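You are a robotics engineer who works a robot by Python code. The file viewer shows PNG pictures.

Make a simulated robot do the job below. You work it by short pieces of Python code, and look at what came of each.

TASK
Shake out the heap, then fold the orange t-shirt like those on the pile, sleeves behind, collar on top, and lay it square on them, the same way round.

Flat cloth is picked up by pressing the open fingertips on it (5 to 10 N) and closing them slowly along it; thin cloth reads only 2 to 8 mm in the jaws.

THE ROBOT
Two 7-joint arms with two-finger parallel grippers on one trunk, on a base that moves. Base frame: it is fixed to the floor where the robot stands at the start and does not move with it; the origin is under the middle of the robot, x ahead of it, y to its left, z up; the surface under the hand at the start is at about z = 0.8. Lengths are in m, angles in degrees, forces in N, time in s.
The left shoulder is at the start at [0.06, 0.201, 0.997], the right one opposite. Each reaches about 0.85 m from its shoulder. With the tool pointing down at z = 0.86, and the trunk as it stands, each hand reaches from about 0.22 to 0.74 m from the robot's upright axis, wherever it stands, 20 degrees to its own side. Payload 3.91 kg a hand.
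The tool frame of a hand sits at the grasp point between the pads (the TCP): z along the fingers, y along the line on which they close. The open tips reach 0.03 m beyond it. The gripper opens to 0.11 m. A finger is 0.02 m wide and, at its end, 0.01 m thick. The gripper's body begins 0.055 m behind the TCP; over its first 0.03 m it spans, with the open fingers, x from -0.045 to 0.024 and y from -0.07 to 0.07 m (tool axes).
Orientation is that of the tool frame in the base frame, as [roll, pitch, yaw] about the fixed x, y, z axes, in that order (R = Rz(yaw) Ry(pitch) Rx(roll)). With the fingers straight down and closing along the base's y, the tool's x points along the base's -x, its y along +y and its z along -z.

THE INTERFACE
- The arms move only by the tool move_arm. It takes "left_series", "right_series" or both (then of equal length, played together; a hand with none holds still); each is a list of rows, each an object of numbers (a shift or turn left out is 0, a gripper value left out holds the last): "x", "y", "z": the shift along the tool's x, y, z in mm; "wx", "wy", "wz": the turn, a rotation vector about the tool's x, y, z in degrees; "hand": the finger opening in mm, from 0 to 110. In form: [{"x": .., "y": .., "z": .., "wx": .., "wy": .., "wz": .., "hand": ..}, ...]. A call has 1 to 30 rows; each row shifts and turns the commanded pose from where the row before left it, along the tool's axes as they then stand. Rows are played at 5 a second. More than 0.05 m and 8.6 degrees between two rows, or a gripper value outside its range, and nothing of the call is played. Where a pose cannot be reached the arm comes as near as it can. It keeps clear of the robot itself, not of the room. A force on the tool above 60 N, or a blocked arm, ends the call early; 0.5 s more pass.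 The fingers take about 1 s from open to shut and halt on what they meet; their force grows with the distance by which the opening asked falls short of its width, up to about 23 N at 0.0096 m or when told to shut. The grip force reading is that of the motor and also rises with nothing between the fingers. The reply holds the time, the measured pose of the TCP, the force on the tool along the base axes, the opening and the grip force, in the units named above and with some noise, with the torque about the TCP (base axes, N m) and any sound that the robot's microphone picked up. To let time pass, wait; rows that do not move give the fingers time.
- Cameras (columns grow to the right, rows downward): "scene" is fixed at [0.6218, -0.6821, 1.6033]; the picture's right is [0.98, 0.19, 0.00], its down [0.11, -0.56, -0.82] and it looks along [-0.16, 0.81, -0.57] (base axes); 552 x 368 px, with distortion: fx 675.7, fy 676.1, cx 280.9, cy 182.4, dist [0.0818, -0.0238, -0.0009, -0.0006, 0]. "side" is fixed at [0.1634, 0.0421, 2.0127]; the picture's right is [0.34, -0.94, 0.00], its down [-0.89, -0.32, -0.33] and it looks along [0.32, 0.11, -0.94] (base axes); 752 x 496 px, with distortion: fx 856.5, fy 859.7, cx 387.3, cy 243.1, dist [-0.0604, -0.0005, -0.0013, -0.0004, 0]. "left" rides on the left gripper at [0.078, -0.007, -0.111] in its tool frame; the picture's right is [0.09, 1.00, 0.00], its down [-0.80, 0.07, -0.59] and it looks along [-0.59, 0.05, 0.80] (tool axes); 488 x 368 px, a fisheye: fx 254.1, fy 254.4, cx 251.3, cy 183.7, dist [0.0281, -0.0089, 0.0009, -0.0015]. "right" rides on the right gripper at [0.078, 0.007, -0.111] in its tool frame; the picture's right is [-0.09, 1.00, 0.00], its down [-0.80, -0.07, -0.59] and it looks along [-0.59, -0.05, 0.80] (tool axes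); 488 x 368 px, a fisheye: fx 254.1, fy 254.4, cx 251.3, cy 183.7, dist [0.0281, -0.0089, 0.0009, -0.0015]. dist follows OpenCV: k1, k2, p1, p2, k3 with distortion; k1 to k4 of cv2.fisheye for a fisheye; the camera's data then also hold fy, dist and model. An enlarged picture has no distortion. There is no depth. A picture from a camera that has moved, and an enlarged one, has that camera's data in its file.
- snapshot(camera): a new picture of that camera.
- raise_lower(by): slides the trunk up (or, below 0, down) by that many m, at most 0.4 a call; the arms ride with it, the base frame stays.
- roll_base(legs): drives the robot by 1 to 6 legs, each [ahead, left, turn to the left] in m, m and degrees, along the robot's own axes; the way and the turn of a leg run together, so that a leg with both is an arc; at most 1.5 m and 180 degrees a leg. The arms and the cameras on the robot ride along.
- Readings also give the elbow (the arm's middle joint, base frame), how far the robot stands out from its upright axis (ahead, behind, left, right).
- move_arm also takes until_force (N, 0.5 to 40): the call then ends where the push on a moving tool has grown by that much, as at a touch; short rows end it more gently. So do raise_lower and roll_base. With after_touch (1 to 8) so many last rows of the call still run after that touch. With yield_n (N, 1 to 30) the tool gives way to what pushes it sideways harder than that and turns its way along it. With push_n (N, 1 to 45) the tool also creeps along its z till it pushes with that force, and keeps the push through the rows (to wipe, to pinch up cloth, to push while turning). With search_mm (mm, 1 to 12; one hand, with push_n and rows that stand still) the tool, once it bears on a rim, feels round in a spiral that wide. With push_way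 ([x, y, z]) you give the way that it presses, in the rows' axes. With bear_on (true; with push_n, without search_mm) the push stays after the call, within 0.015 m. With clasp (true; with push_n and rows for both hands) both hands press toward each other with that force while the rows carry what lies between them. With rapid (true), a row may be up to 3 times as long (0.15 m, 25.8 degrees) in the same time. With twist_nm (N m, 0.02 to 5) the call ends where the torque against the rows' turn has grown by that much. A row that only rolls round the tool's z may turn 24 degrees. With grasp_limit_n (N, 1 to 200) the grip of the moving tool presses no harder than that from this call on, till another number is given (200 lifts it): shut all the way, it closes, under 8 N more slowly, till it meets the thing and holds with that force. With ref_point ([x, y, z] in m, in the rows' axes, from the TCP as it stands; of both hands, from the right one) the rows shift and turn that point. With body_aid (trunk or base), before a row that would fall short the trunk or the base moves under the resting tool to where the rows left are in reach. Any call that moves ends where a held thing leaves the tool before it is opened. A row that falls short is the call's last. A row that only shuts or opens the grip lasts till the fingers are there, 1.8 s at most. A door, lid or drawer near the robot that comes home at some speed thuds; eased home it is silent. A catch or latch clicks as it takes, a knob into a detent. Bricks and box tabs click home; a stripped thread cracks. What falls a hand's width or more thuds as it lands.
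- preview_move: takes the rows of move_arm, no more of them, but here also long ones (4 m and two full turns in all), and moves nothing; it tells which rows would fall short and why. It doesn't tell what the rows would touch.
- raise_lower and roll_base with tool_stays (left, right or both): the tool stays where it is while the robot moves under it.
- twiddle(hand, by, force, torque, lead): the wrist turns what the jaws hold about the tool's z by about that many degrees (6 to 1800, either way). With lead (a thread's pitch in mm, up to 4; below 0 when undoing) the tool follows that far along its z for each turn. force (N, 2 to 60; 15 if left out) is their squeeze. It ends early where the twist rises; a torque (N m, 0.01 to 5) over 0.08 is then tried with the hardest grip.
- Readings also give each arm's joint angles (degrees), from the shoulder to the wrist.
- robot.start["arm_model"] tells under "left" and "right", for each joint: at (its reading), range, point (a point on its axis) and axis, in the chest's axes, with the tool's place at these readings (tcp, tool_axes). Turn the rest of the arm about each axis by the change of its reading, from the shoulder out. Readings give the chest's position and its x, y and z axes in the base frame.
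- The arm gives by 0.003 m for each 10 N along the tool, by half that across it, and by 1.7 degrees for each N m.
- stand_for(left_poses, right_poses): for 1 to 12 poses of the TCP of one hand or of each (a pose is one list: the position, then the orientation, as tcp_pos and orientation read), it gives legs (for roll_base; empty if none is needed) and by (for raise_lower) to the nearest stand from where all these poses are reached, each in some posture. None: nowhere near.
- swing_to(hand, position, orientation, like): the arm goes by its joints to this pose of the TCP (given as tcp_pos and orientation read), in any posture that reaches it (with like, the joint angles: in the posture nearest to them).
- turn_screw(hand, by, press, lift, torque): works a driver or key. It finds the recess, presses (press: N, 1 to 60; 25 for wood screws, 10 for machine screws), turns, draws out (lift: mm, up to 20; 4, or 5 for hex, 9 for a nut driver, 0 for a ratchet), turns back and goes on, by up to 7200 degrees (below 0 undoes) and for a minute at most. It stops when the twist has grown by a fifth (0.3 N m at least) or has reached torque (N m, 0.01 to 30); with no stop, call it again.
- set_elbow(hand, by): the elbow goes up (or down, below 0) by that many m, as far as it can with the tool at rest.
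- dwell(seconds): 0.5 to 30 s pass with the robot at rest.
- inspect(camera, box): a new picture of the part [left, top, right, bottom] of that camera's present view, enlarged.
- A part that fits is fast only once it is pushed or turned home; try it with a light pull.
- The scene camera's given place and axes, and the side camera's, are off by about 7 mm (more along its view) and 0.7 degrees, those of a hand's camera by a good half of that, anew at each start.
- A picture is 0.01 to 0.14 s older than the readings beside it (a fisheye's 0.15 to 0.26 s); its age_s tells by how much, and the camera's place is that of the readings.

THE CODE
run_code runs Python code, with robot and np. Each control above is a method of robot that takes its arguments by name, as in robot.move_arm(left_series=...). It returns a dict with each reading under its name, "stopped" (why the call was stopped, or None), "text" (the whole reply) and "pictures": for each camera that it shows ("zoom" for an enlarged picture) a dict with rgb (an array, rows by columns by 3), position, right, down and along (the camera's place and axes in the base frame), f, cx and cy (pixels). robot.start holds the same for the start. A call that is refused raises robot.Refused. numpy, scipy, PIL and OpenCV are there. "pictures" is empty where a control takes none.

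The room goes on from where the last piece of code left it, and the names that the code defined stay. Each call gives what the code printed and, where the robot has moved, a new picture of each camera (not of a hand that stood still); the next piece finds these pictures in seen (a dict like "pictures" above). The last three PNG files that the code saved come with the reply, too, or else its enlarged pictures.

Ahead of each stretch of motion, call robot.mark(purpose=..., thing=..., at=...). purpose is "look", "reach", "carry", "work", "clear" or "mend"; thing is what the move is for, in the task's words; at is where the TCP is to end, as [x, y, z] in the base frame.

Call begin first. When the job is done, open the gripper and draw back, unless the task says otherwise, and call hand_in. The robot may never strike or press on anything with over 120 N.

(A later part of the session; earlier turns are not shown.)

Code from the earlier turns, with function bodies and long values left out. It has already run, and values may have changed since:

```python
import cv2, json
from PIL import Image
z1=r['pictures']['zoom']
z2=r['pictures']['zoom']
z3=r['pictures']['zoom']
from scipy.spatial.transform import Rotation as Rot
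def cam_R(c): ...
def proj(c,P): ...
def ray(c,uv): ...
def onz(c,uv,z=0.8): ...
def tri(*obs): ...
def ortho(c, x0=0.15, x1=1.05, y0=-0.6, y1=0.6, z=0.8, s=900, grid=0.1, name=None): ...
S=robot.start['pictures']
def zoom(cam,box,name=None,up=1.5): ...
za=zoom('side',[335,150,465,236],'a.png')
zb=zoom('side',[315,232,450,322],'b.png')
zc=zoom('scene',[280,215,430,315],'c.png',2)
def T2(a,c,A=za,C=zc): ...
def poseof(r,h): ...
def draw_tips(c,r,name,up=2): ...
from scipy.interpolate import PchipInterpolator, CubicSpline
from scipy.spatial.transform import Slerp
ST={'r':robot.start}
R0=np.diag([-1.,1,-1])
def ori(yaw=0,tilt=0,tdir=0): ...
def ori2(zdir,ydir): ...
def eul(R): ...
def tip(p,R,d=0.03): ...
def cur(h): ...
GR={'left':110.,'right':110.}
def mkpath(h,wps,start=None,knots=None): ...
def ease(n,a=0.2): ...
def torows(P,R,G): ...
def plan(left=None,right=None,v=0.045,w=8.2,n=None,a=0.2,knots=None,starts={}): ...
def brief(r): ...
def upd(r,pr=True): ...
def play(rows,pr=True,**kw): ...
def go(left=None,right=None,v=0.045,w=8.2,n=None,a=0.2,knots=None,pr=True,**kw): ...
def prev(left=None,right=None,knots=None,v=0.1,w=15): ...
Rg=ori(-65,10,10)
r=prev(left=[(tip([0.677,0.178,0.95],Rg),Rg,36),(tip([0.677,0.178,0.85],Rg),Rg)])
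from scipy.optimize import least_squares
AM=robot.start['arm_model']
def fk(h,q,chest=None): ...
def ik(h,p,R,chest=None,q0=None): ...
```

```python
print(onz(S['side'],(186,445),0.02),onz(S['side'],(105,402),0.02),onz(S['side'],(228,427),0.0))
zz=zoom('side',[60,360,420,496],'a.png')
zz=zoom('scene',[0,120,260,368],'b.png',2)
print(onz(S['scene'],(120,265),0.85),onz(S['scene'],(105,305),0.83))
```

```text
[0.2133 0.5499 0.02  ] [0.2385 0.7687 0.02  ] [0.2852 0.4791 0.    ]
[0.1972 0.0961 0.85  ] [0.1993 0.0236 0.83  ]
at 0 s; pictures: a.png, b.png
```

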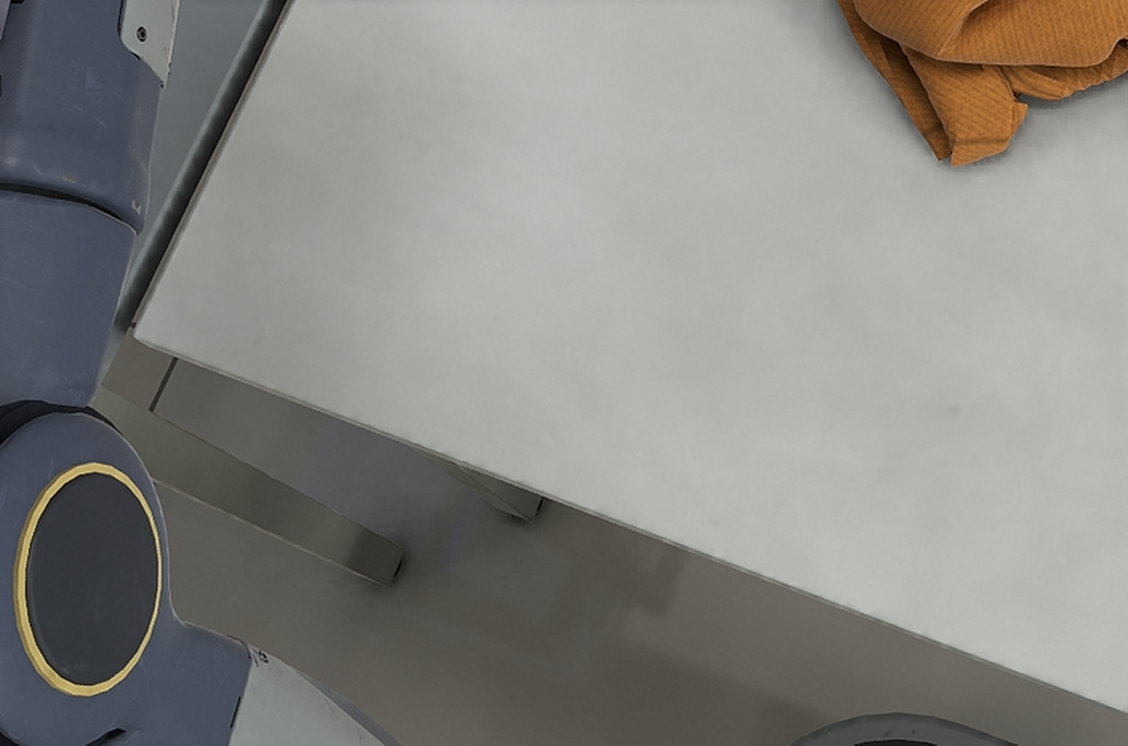

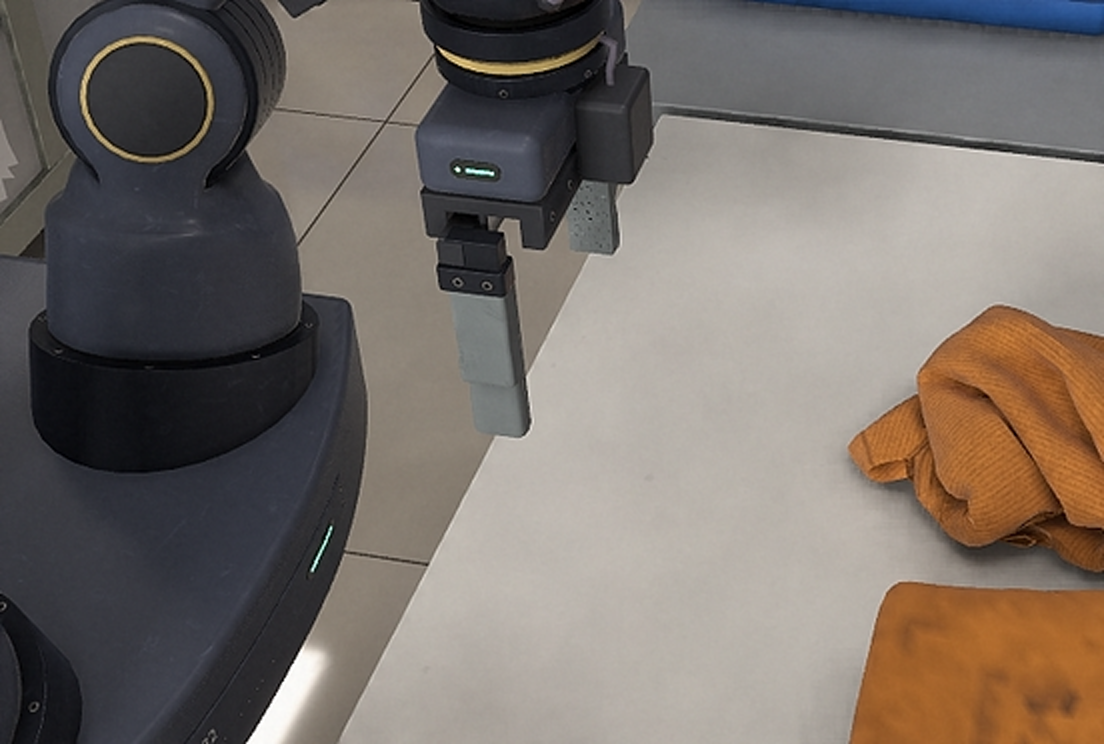

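```python
Rg=ori(-65,15,-10)
corner=np.array([0.677,0.177,0.853])
robot.mark(purpose='reach',thing='hem corner of the orange t-shirt in the heap',at=[float(x) for x in tip(corner,Rg)])
r=upd(robot.roll_base(legs=[[0,0.22,0]],tool_stays='both')); print(r['robot x, y, heading'],r['chest position'])
pre=tip(corner-Rg[:,2]*0.06,Rg)
r=go(left=[(pre+[-0.04,0.04,0.06],ori(-55,12,-10),45),(pre,Rg,36)])
za=zoom('scene',[350,170,470,310],'a.png',2)
zb=zoom('side',[350,110,480,230],'b.png')
```

```text
t=5.2 stop=None
 left p=[0.4291, 0.4425, 1.0677] o=[-180.0, 0.0, 179.9] F=[-0.1, 0.0, 0.2] w=0.1100 gf=0.0 q=[-6.2, 12.2, 7.4, 89.9, -21.2, 83.3, 16.9]
 right p=[0.3729, -0.0511, 1.0957] o=[-180.0, -0.1, -180.0] F=[0.0, 0.0, -0.2] w=0.1100 gf=0.1 q=[-16.2, 0.4, -10.2, 94.3, -19.9, 87.7, 7.3]
[0.0028, 0.2234, -0.0] [0.0013, 0.2261, 0.9966]
t=8.9 stop=None
 left p=[0.6526, 0.1807, 0.9403] o=[167.6, 8.3, 114.0] F=[-0.2, -0.3, -0.3] w=0.0349 gf=0.0 q=[-21.2, 65.3, 16.3, 42.7, -39.2, 71.5, -27.9]
 right p=[0.3729, -0.0516, 1.0955] o=[-180.0, -0.2, -180.0] F=[0.0, -0.2, 0.0] w=0.1100 gf=0.1 q=[-16.3, 0.3, -10.1, 94.4, -19.9, 87.7, 7.4]
["left joints allow a turn about the tool's z of: [150.0, -210.0]"]
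at 9 s; pictures: scene, right, left, side, a.png, b.png
```

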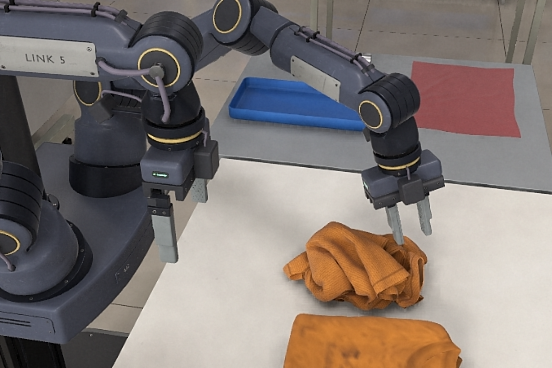

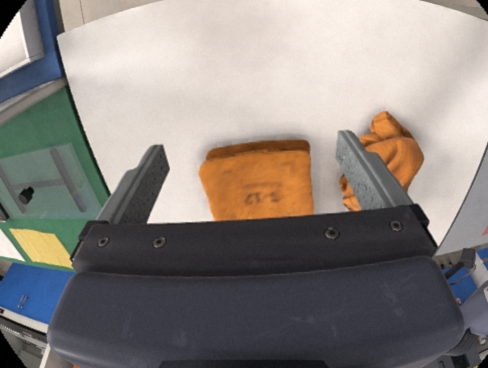

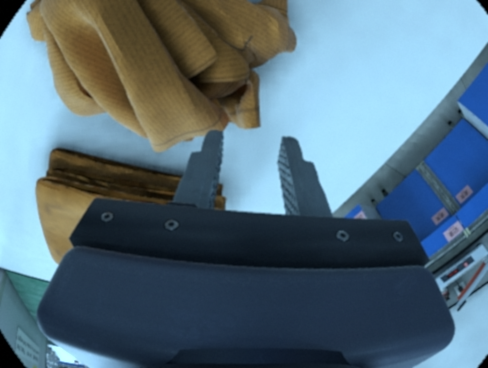

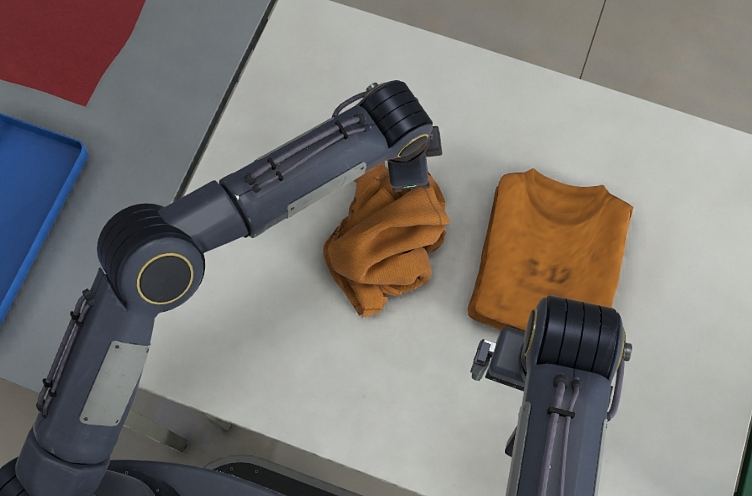

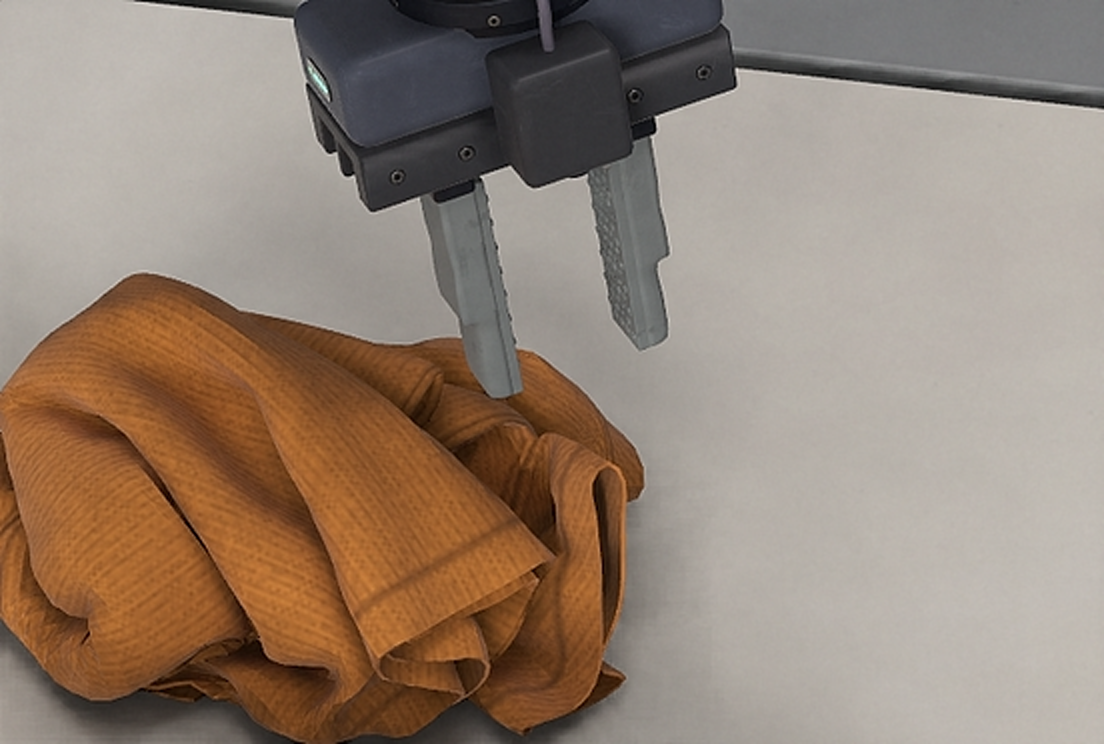

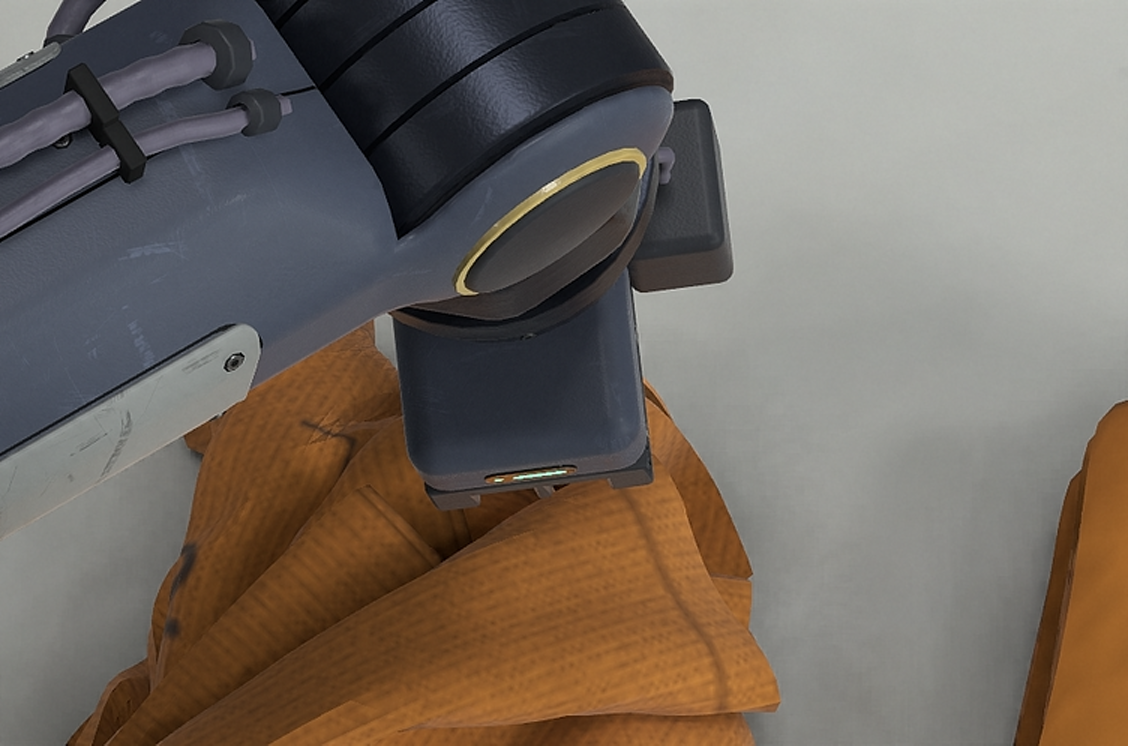

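```python
def overlay(c,items,name,up=2):
    im=cv2.resize(c['rgb'],None,fx=up,fy=up,interpolation=cv2.INTER_CUBIC)
    for p,R,w,col in items:
        for s in (-1,1):
            q=[p+R@np.array([x,s*y,0.03]) for x,y in ((-.01,w/2),(.01,w/2),(.01,w/2+.01),(-.01,w/2+.01))]
            uv=(proj(c,np.array(q))+.5)*up-.5
            cv2.polylines(im,[uv.round().astype(np.int32)],True,col,1)
    Image.fromarray(im).save(name)
zl=zoom('left',[170,40,330,170])
p,R=cur('left')
items=[(p,R,0.035,(255,0,0)),(tip(corner,Rg),Rg,0.035,(0,255,0))]
overlay(zl,items,'a.png',2); overlay(za,items,'b.png',2)
```

```text
at 9 s; pictures: a.png, b.png
```

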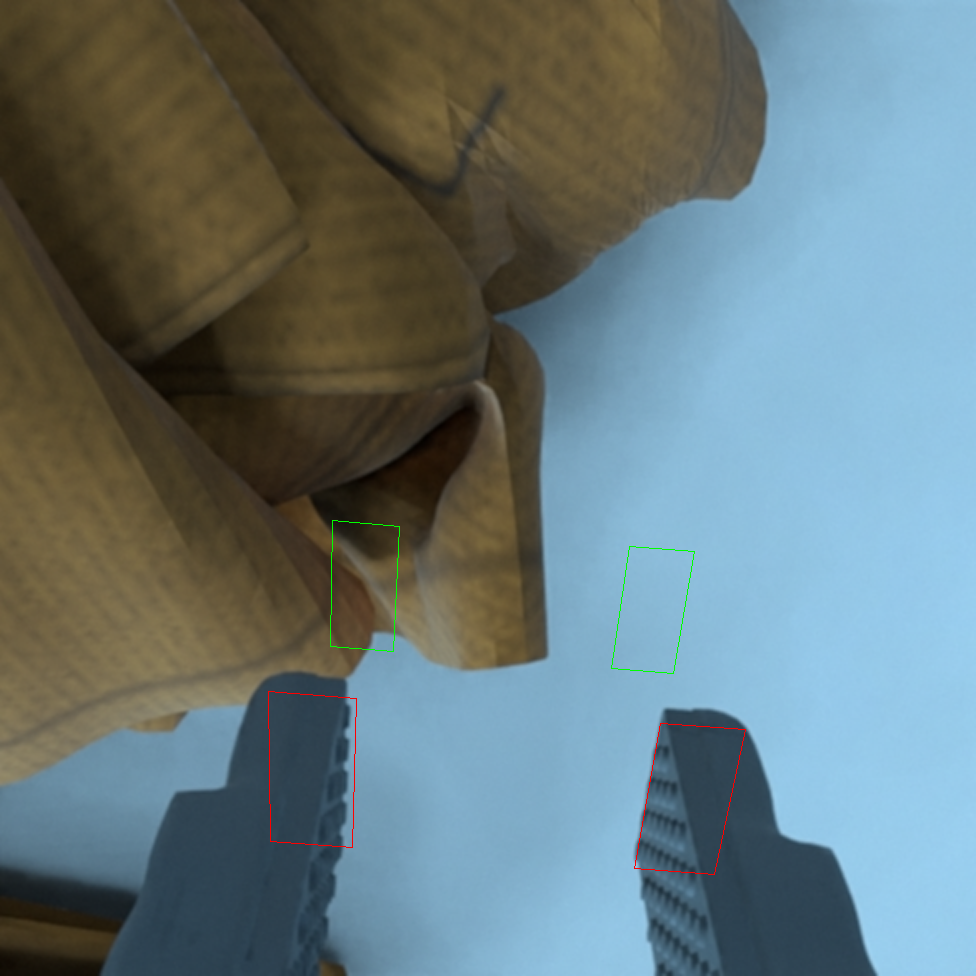

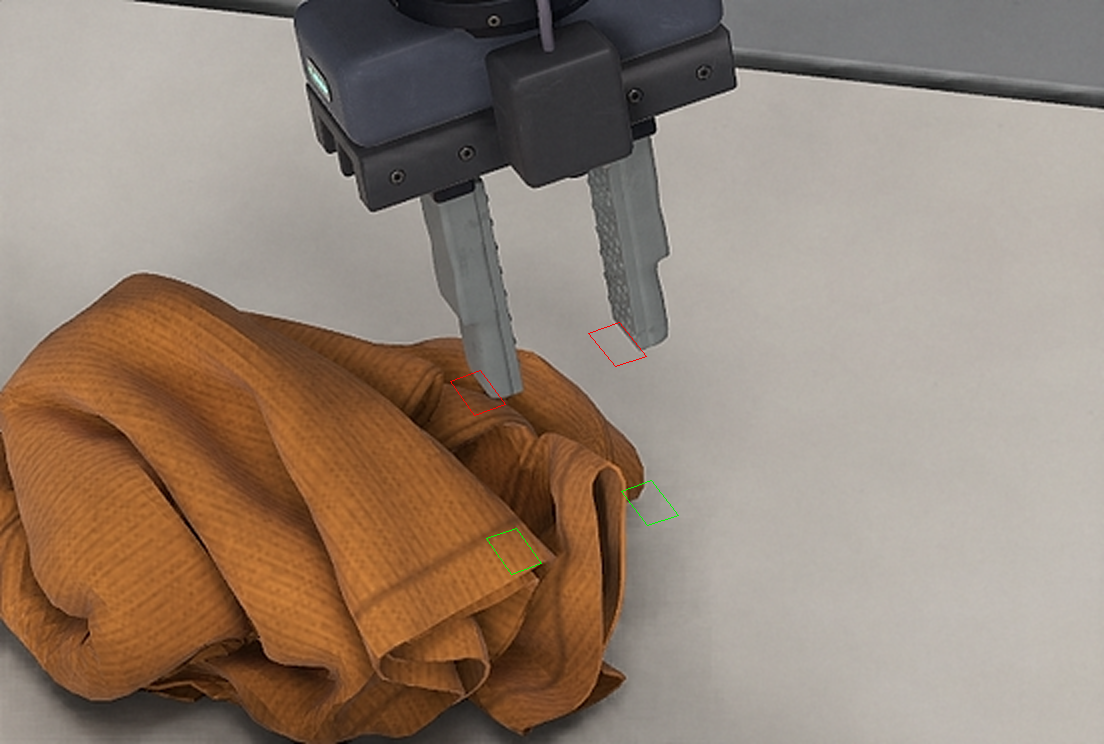

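```python
def adj(c,x):
    c=dict(c); Rr=Rot.from_rotvec(x[:3],degrees=True).as_matrix()
    for k in ('right','down','along'): c[k]=Rr@np.array(c[k])
    c['position']=np.array(c['position'])+np.array(x[3:6])/1000; return c
def tipc(r,h,s,w=None):
    p,R=poseof(r,h); w=r[h+'_grip_width'] if w is None else w
    return p+R@np.array([0,s*(w/2+.005),0.03])
OBS=[] # (camname, cam, P, uv, sigma in px)
def addoff(nm,c,P,off,sig): OBS.append((nm,c,P,proj(c,P)+np.array(off),sig))
for s in (-1,1):
    addoff('scene',S['scene'],tipc(robot.start,'right',s),(1,-3.2),0.7)
    addoff('scene',S['scene'],tipc(robot.start,'left',s),(2,-3),0.7)
    addoff('scene',za,tipc(ST['r'],'left',s),(10.5,-8),1.5)
addoff('side',S['side'],tipc(robot.start,'left',-1),(-1,0),1)
addoff('side',S['side'],tipc(robot.start,'right',1),(-1,0),1)
za0=dict(z1); 
PAIRS=[(z2,(188,392),z3,(118,254)),(z2,(322,56),z3,(476,332)),(z1,(517,220),z3,(291,212)),(z1,(470,126),z3,(365,167)),(z1,(446,78),z3,(392,127)),(z1,(312,442),z3,(83,152))]
def res(x):
    X={'scene':x[:6],'side':x[6:12]}; o=[]
    for nm,c,P,uv,sg in OBS: o+=list((proj(adj(c,X[nm]),P)-uv)/sg)
    for a,ua,b,ub in PAIRS: o.append(tri((adj(a,X['side']),ua),(adj(b,X['scene']),ub))[1][0]/0.001)
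    o+=list(x/np.array([.4,.4,.4,5,5,5]*2)); return np.array(o)
s=least_squares(res,np.zeros(12)); CAL={'scene':s.x[:6],'side':s.x[6:]}; print(s.x,s.fun.round(1))
_zoom=zoom
def zoom(cam,box,name=None,up=1.5):
    z=_zoom(cam,box,name,up); return adj(z,CAL[cam]) if cam in CAL else z
def snap(cam):
    z=robot.snapshot(camera=cam)['pictures'][cam]; return adj(z,CAL[cam]) if cam in CAL else z
for a,ua,b,ub in PAIRS: print(tri((adj(a,CAL['side']),ua),(adj(b,CAL['scene']),ub)))
print(tri((zl,(522/2,664/2)),(adj(za,CAL['scene']),(612/2,464/2))))
print(tri((zl,(478/2,383/2)),(adj(za,CAL['scene']),(543/2,435/2))))
```

```text
[-0.0405  0.4139  0.1176  1.8073  3.1844 -8.5416 -0.0035 -0.2494  0.1426 -2.6384 -1.2685 -1.3914] [ 0.5  0.4  0.3 -0.2 -0.6 -0.1  0.9  0.2  0.4 -0.2 -0.3 -0.4  0.2  0.3 -0.1  1.   2.5  0.1  0.8  0.3  0.3  0.  -0.1  1.   0.3  0.4  0.6 -1.7 -0.
 -0.6  0.4 -0.5 -0.3 -0.3]
(array([0.5018, 0.0295, 0.8561]), [0.002477400055131847, 0.00247740005513203])
(array([0.7397, 0.0154, 0.8473]), [0.00013395774326549026, 0.0001339577432655096])
(array([0.6151, 0.1054, 0.8448]), [0.0008350187057232136, 0.0008350187057234267])
(array([0.6628, 0.1525, 0.8525]), [0.00026839894057510737, 0.00026839894057489254])
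(array([0.679 , 0.1747, 0.8742]), [0.00029829698501036557, 0.000298296985010389])
(array([0.4503, 0.18  , 0.8071]), [3.2090666221090866e-06, 3.2090666221635745e-06])
(array([0.6768, 0.1766, 0.8716]), [0.001423152483181415, 0.0014231524831812778])
(array([0.6563, 0.2049, 0.8562]), [0.0015604444793531217, 0.0015604444793532195])
at 9 s; pictures: none, as the robot has not moved
```

```python
corner=np.array([0.672,0.180,0.850])
robot.mark(purpose='reach',thing='hem corner of the orange t-shirt in the heap',at=[float(x) for x in tip(corner,Rg)])
rows=plan(left=[(tip(corner-Rg[:,2]*0.03,Rg),Rg,32),(tip(corner,Rg),Rg,32)],v=0.018)
rows['left_series']+=[dict(hand=0)]
r=play(rows)
zl=zoom('left',[170,40,330,170],'a.png',2)
Rl=ori2((0.5,-0.45,-0.6),(0.67,0.74,0))
pr=prev(left=[([0.63,0.22,1.05],None),([0.5,0.30,1.47],Rl)])
print(ik('left',np.array([0.5,0.30,1.47]),Rl))
```

```text
t=10.9 stop=None
 left p=[0.6649, 0.1812, 0.8794] o=[167.8, 8.7, 114.0] F=[-0.1, -0.1, -0.5] w=0.0025 gf=22.9 q=[-19.1, 70.3, 15.1, 43.1, -39.7, 65.2, -27.7]
 right p=[0.373, -0.0516, 1.0955] o=[-180.0, -0.2, -180.0] F=[0.1, -0.2, 0.0] w=0.1100 gf=0.1 q=[-16.3, 0.3, -10.1, 94.4, -19.9, 87.7, 7.4]
["left joints allow a turn about the tool's z of: [150.0, -210.0]"]
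left hand would fall short: row 6, 7 (row 6: joint 4 at its end (1 is at the shoulder); short by 0.022 m and 2.0 degrees; the last pose is in reach with the trunk moved by 0.1 m; with body_aid the robot looks for a place from which the rows are in reach)
(array([-33.9792,  33.0345,  23.9697,   4.    , -30.1434,  99.7556, -16.7716]), np.float64(27.392938576633583))
at 11 s; pictures: scene, left, side, a.png
```

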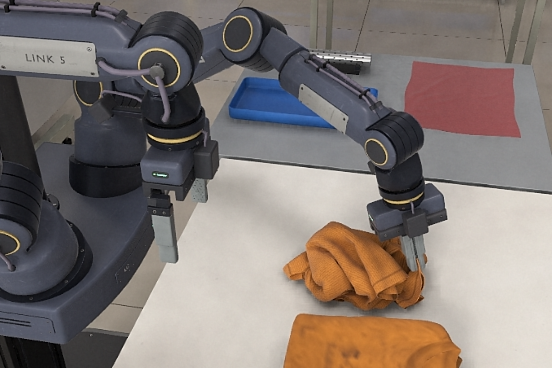

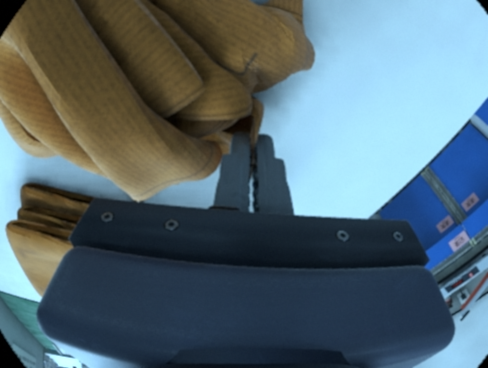

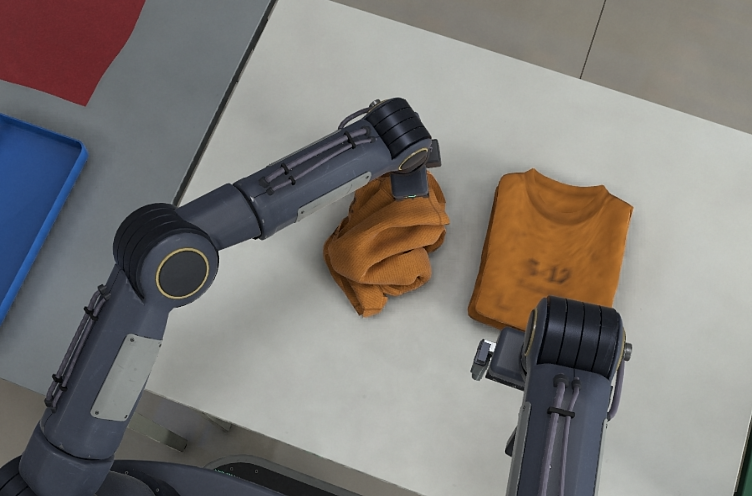

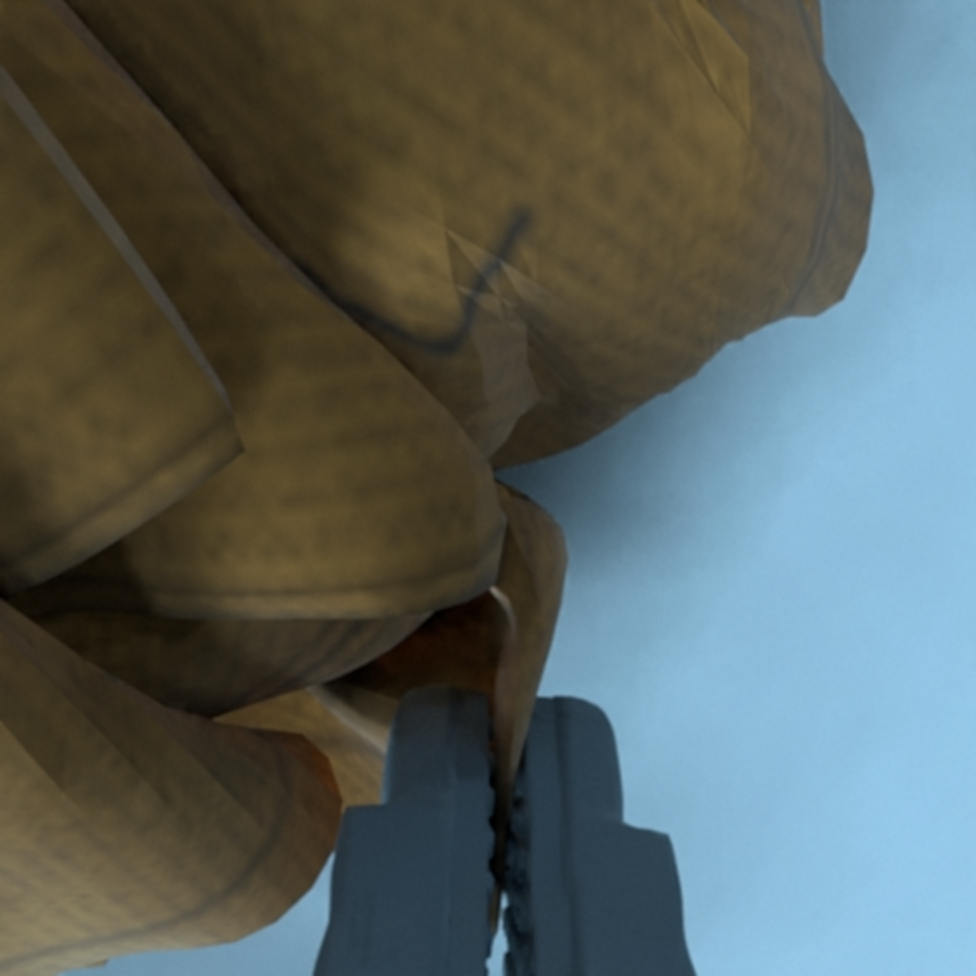

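```python
Rl=ori2((0.75,-0.55,-0.37),(0.59,0.8,0))
tgt=np.array([0.50,0.30,1.46])
print(ik('left',tgt,Rl))
wp=[([0.635,0.235,1.02],ori(-62,25,-20)),(tgt,Rl)]
pr=prev(left=wp)
if pr.get('every row is in reach'):
    robot.mark(purpose='work',thing='orange t-shirt: lift it out of the heap to shake it out',at=[float(x) for x in tgt])
    r=go(left=wp,v=0.04)
    za=zoom('scene',[200,0,480,368],'a.png',2)
```

```text
(array([-19.5258,  16.3114,  26.2826,  40.4613, -20.0186,  67.9809,  -8.0224]), np.float64(0.002419960971036838))
every row is in reach
at 11 s; pictures: scene, side
```

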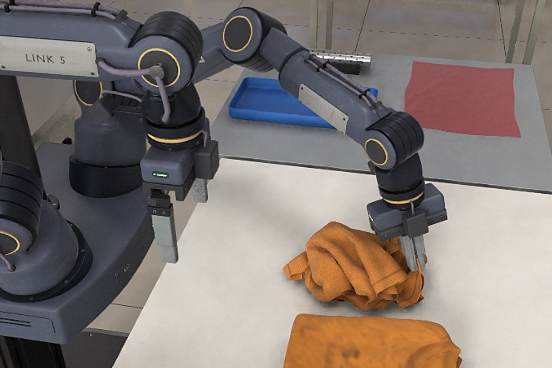

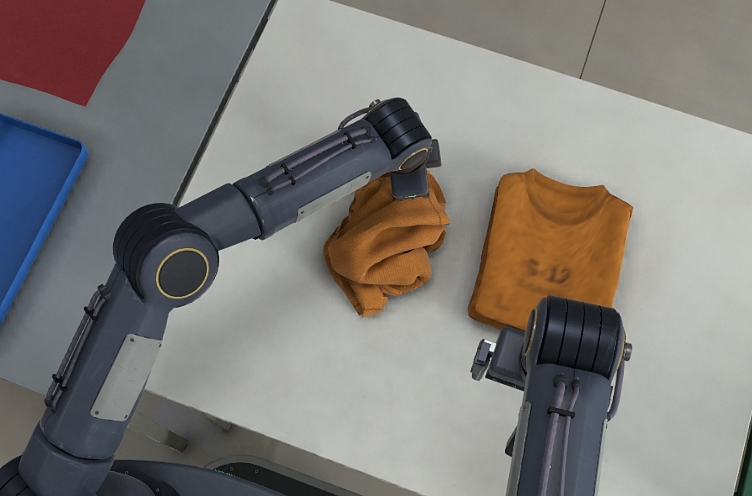

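```python
def okp(pr): return 'every row is in reach' in pr['text']
robot.mark(purpose='work',thing='orange t-shirt: lift it out of the heap to shake it out',at=[float(x) for x in tgt])
r=go(left=wp,v=0.04)
za=zoom('scene',[200,0,480,368],'a.png',2)
```

```text
t=15.7 stop=None
 left p=[0.4978, 0.3005, 1.4598] o=[179.8, 68.1, 143.8] F=[-0.4, 0.1, -4.8] w=0.0025 gf=23.5 q=[-18.9, 16.2, 28.5, 40.5, -21.9, 68.5, -7.0]
 right p=[0.3729, -0.0509, 1.0957] o=[-180.0, -0.2, -180.0] F=[0.0, -0.1, -0.2] w=0.1100 gf=0.0 q=[-16.2, 0.4, -10.1, 94.2, -19.9, 87.8, 7.3]
["left joints allow a turn about the tool's z of: [170.0, -180.0]"]
at 17 s; pictures: scene, left, side, a.png
```

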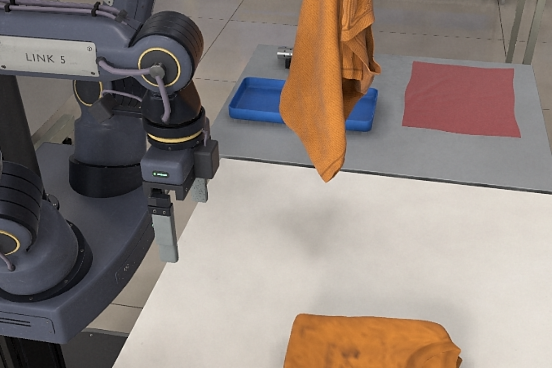

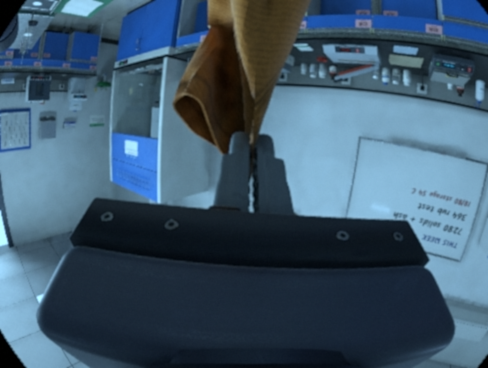

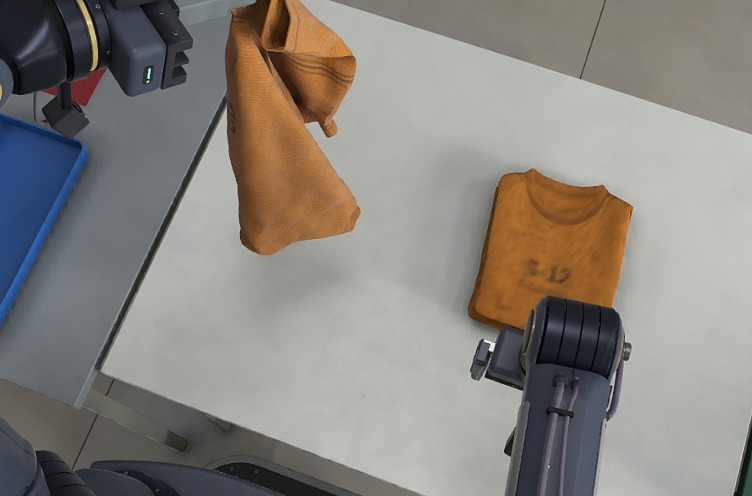

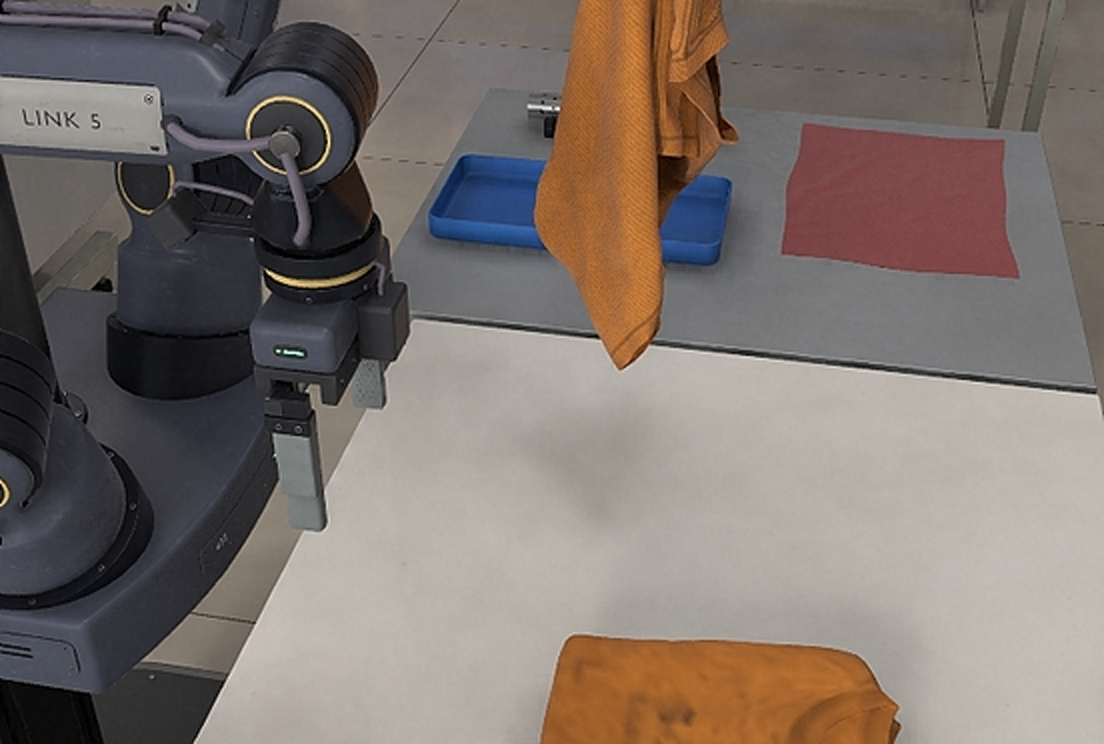

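```python
za=zoom('scene',[265,0,405,95],'a.png',2)
zb=zoom('side',[200,0,400,140],'b.png')
zl=zoom('left',[150,0,330,170],'c.png',2)
zc=zoom('scene',[255,85,405,190]); zd=zoom('side',[200,130,400,265])
```

```text
at 19 s; pictures: a.png, b.png, c.png
```

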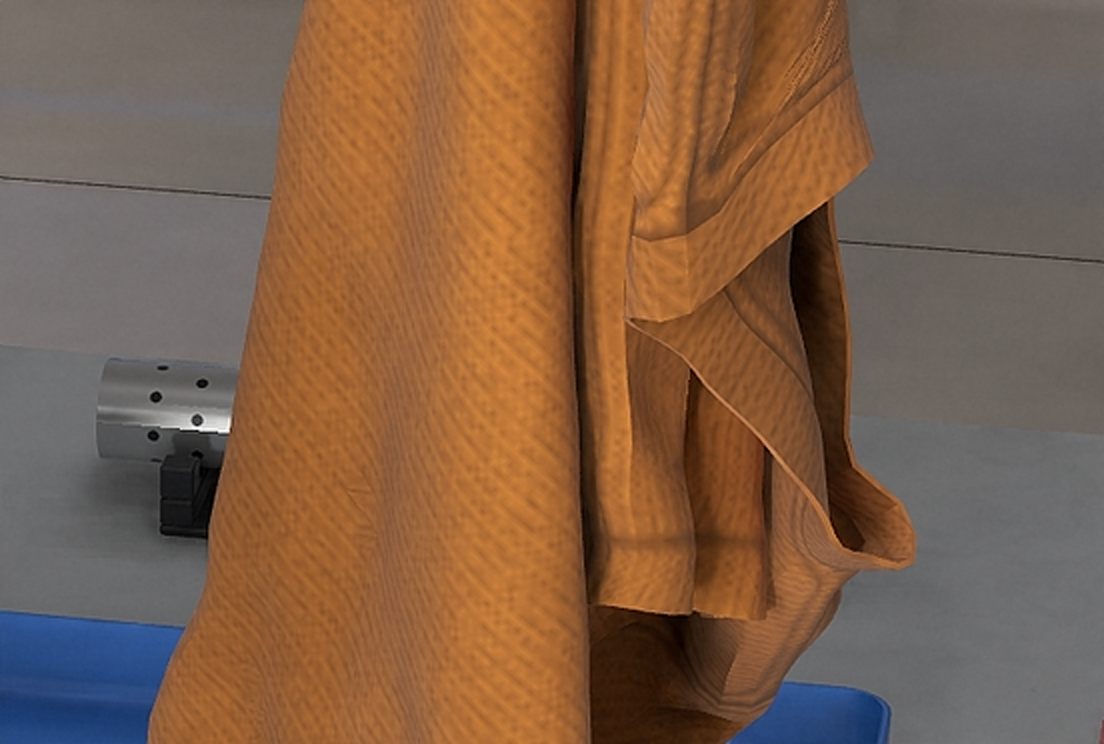

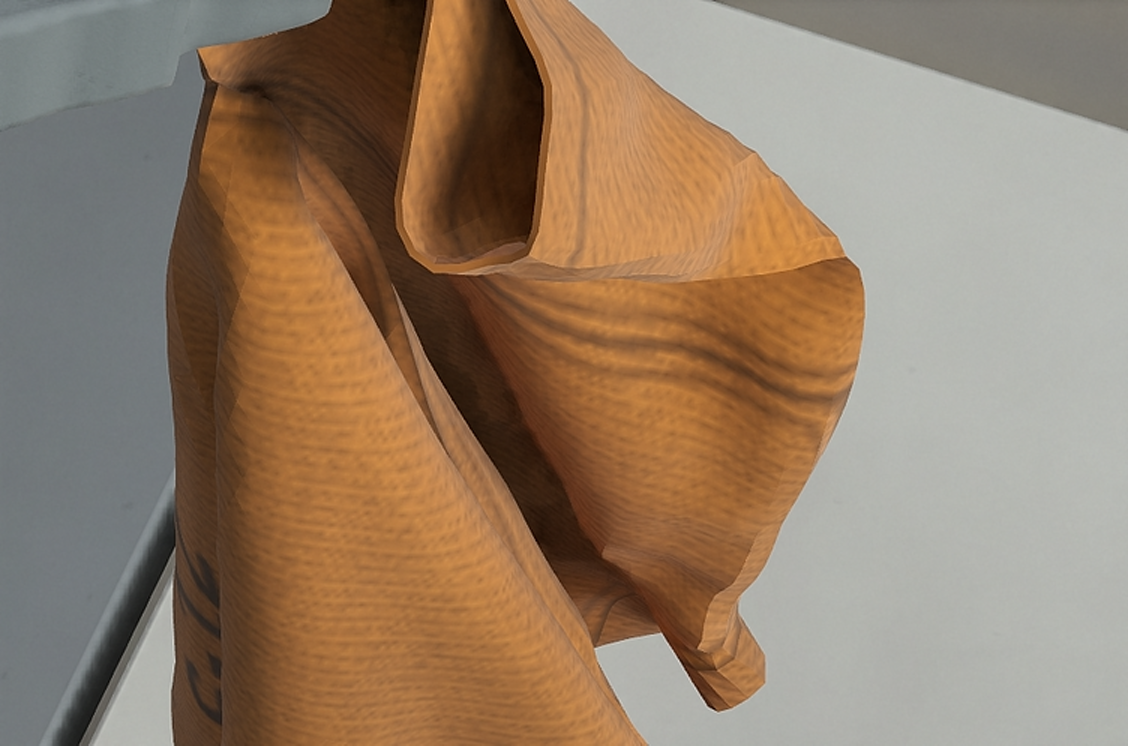

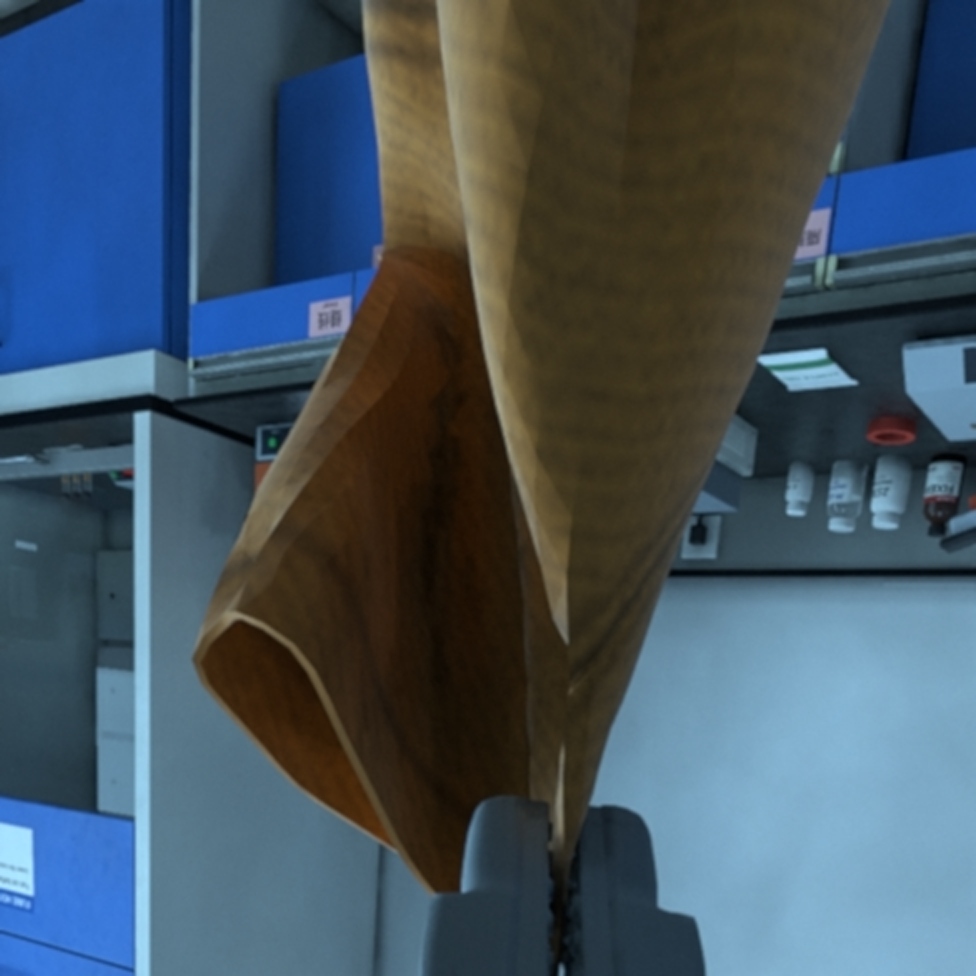

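```python
zc=zoom('scene',[255,85,405,190],'a.png',2); zd=zoom('side',[200,130,400,265],'b.png')
zr=snap('right'); Image.fromarray(cv2.resize(zr['rgb'],None,fx=2,fy=2)).save('c.png')
```

```text
at 19 s; pictures: a.png, b.png, c.png
```

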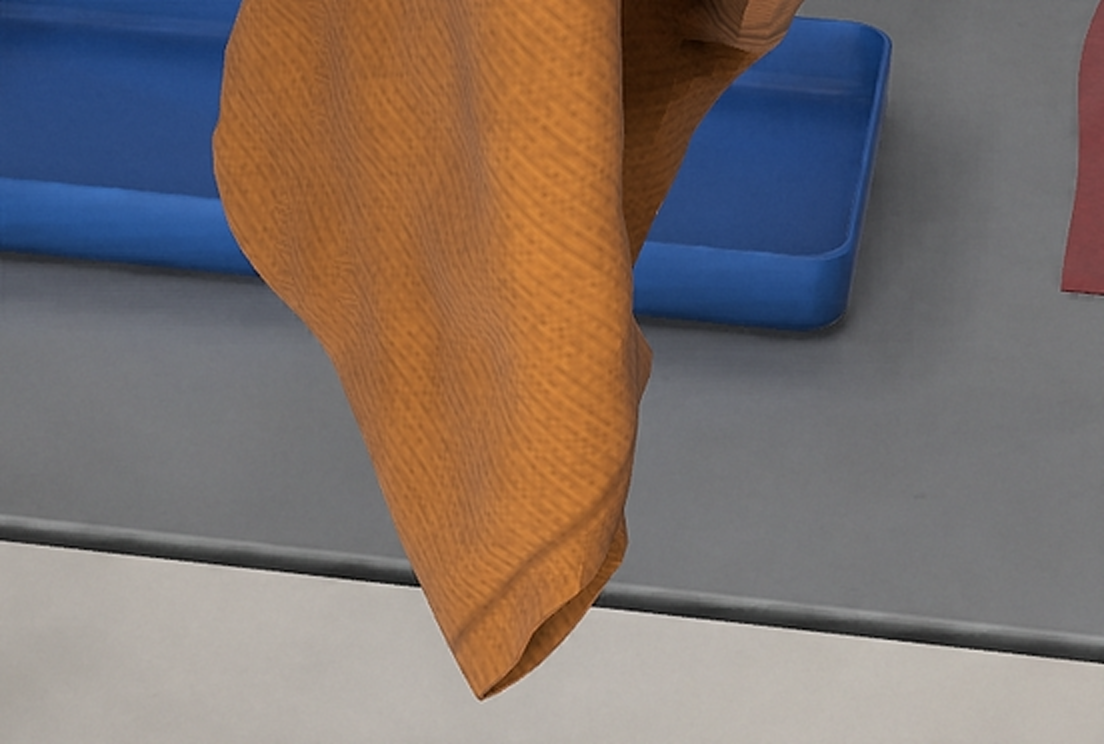

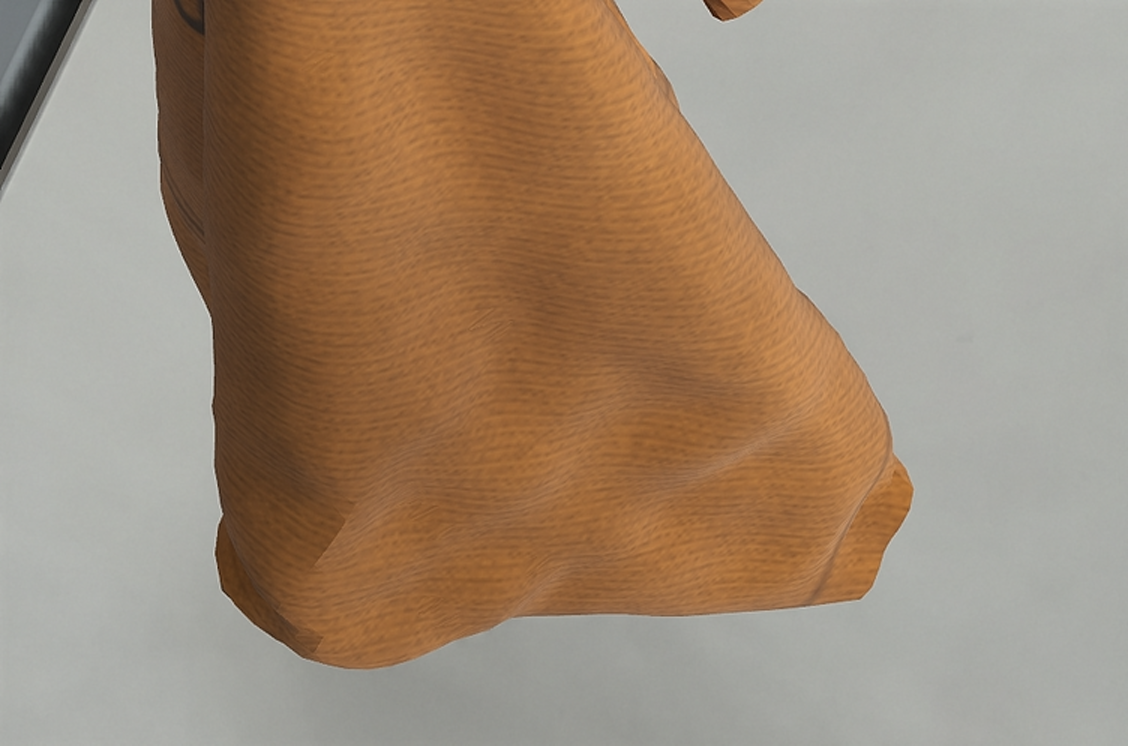

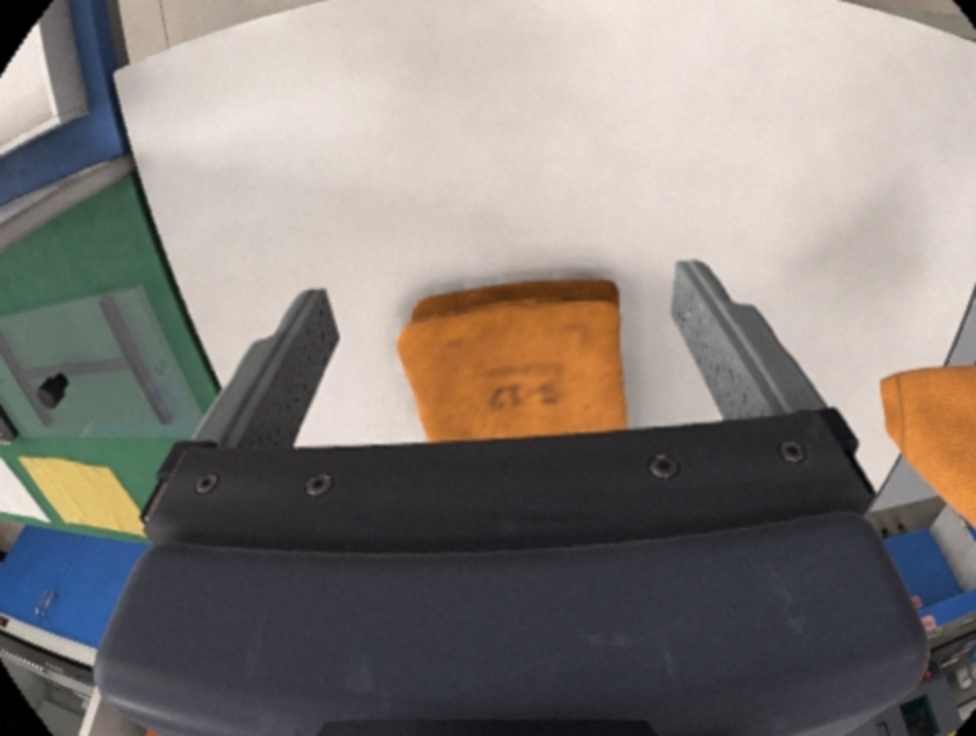

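```python
print('sleeve top',tri((zb,np.array((450,270))/1.5),(zl,np.array((200,660))/2)))
print('shoulder',tri((zb,np.array((850,262))/1.5),(zl,np.array((385,252))/2)))
print('lowest',tri((zd,np.array((862,598))/1.5),(zc,np.array((483,699))/2)))
print('collar low',tri((zb,np.array((730,705))/1.5),(za,np.array((905,565))/2)))
print('collar mid',tri((zb,np.array((705,650))/1.5),(za,np.array((630,320))/2)))
for z in (1.1,1.15,1.2,1.25,1.3):
    for nm,uv in (('hemc',(600,605)),('c1',(872,152)),('c2',(630,320))):
        P=onz(za,np.array(uv)/2,z); print(nm,P,proj(zb,P)*1.5)
ze=zoom('side',[225,0,385,106],'a.png')
zf=zoom('left',[90,0,330,200],'b.png',2)
```

```text
sleeve top (array([0.4843, 0.2484, 1.4223]), [0.00015726406767522995, 0.0001572640676752614])
shoulder (array([0.5524, 0.2128, 1.3448]), [0.0011853760049370576, 0.0011853760049372083])
lowest (array([0.5056, 0.209 , 0.9718]), [0.0011845556104083028, 0.0011845556104081536])
collar low (array([0.5723, 0.2543, 1.1452]), [0.014225911689353247, 0.014225911689353355])
collar mid (array([0.535 , 0.2421, 1.2059]), [0.0039028285625435613, 0.003902828562543538])
hemc [0.5188 0.3364 1.1   ] [313.7022 824.9355]
c1 [0.5536 0.6006 1.1   ] [-684.1607  345.7276]
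c2 [0.5072 0.4861 1.1   ] [-321.1616  664.9962]
hemc [0.5294 0.2338 1.15  ] [749.8963 828.2482]
c1 [0.5607 0.4713 1.15  ] [-217.377   371.4163]
c2 [0.519  0.3684 1.15  ] [140.2393 675.9722]
hemc [0.54   0.1312 1.2   ] [1239.9699  831.9701]
c1 [0.5678 0.342  1.2   ] [309.1978 400.3955]
c2 [0.5307 0.2506 1.2   ] [659.329  688.3205]
hemc [0.5506 0.0286 1.25  ] [1794.5628  836.182 ]
c1 [0.5749 0.2127 1.25  ] [907.8379 433.3408]
c2 [0.5425 0.1329 1.25  ] [1247.6482  702.3156]
hemc [ 0.5612 -0.074   1.3   ] [2427.3142  840.9874]
c1 [0.5819 0.0834 1.3   ] [1594.4238  471.1259]
c2 [0.5542 0.0152 1.3   ] [1920.0357  718.3106]
at 19 s; pictures: a.png, b.png
```

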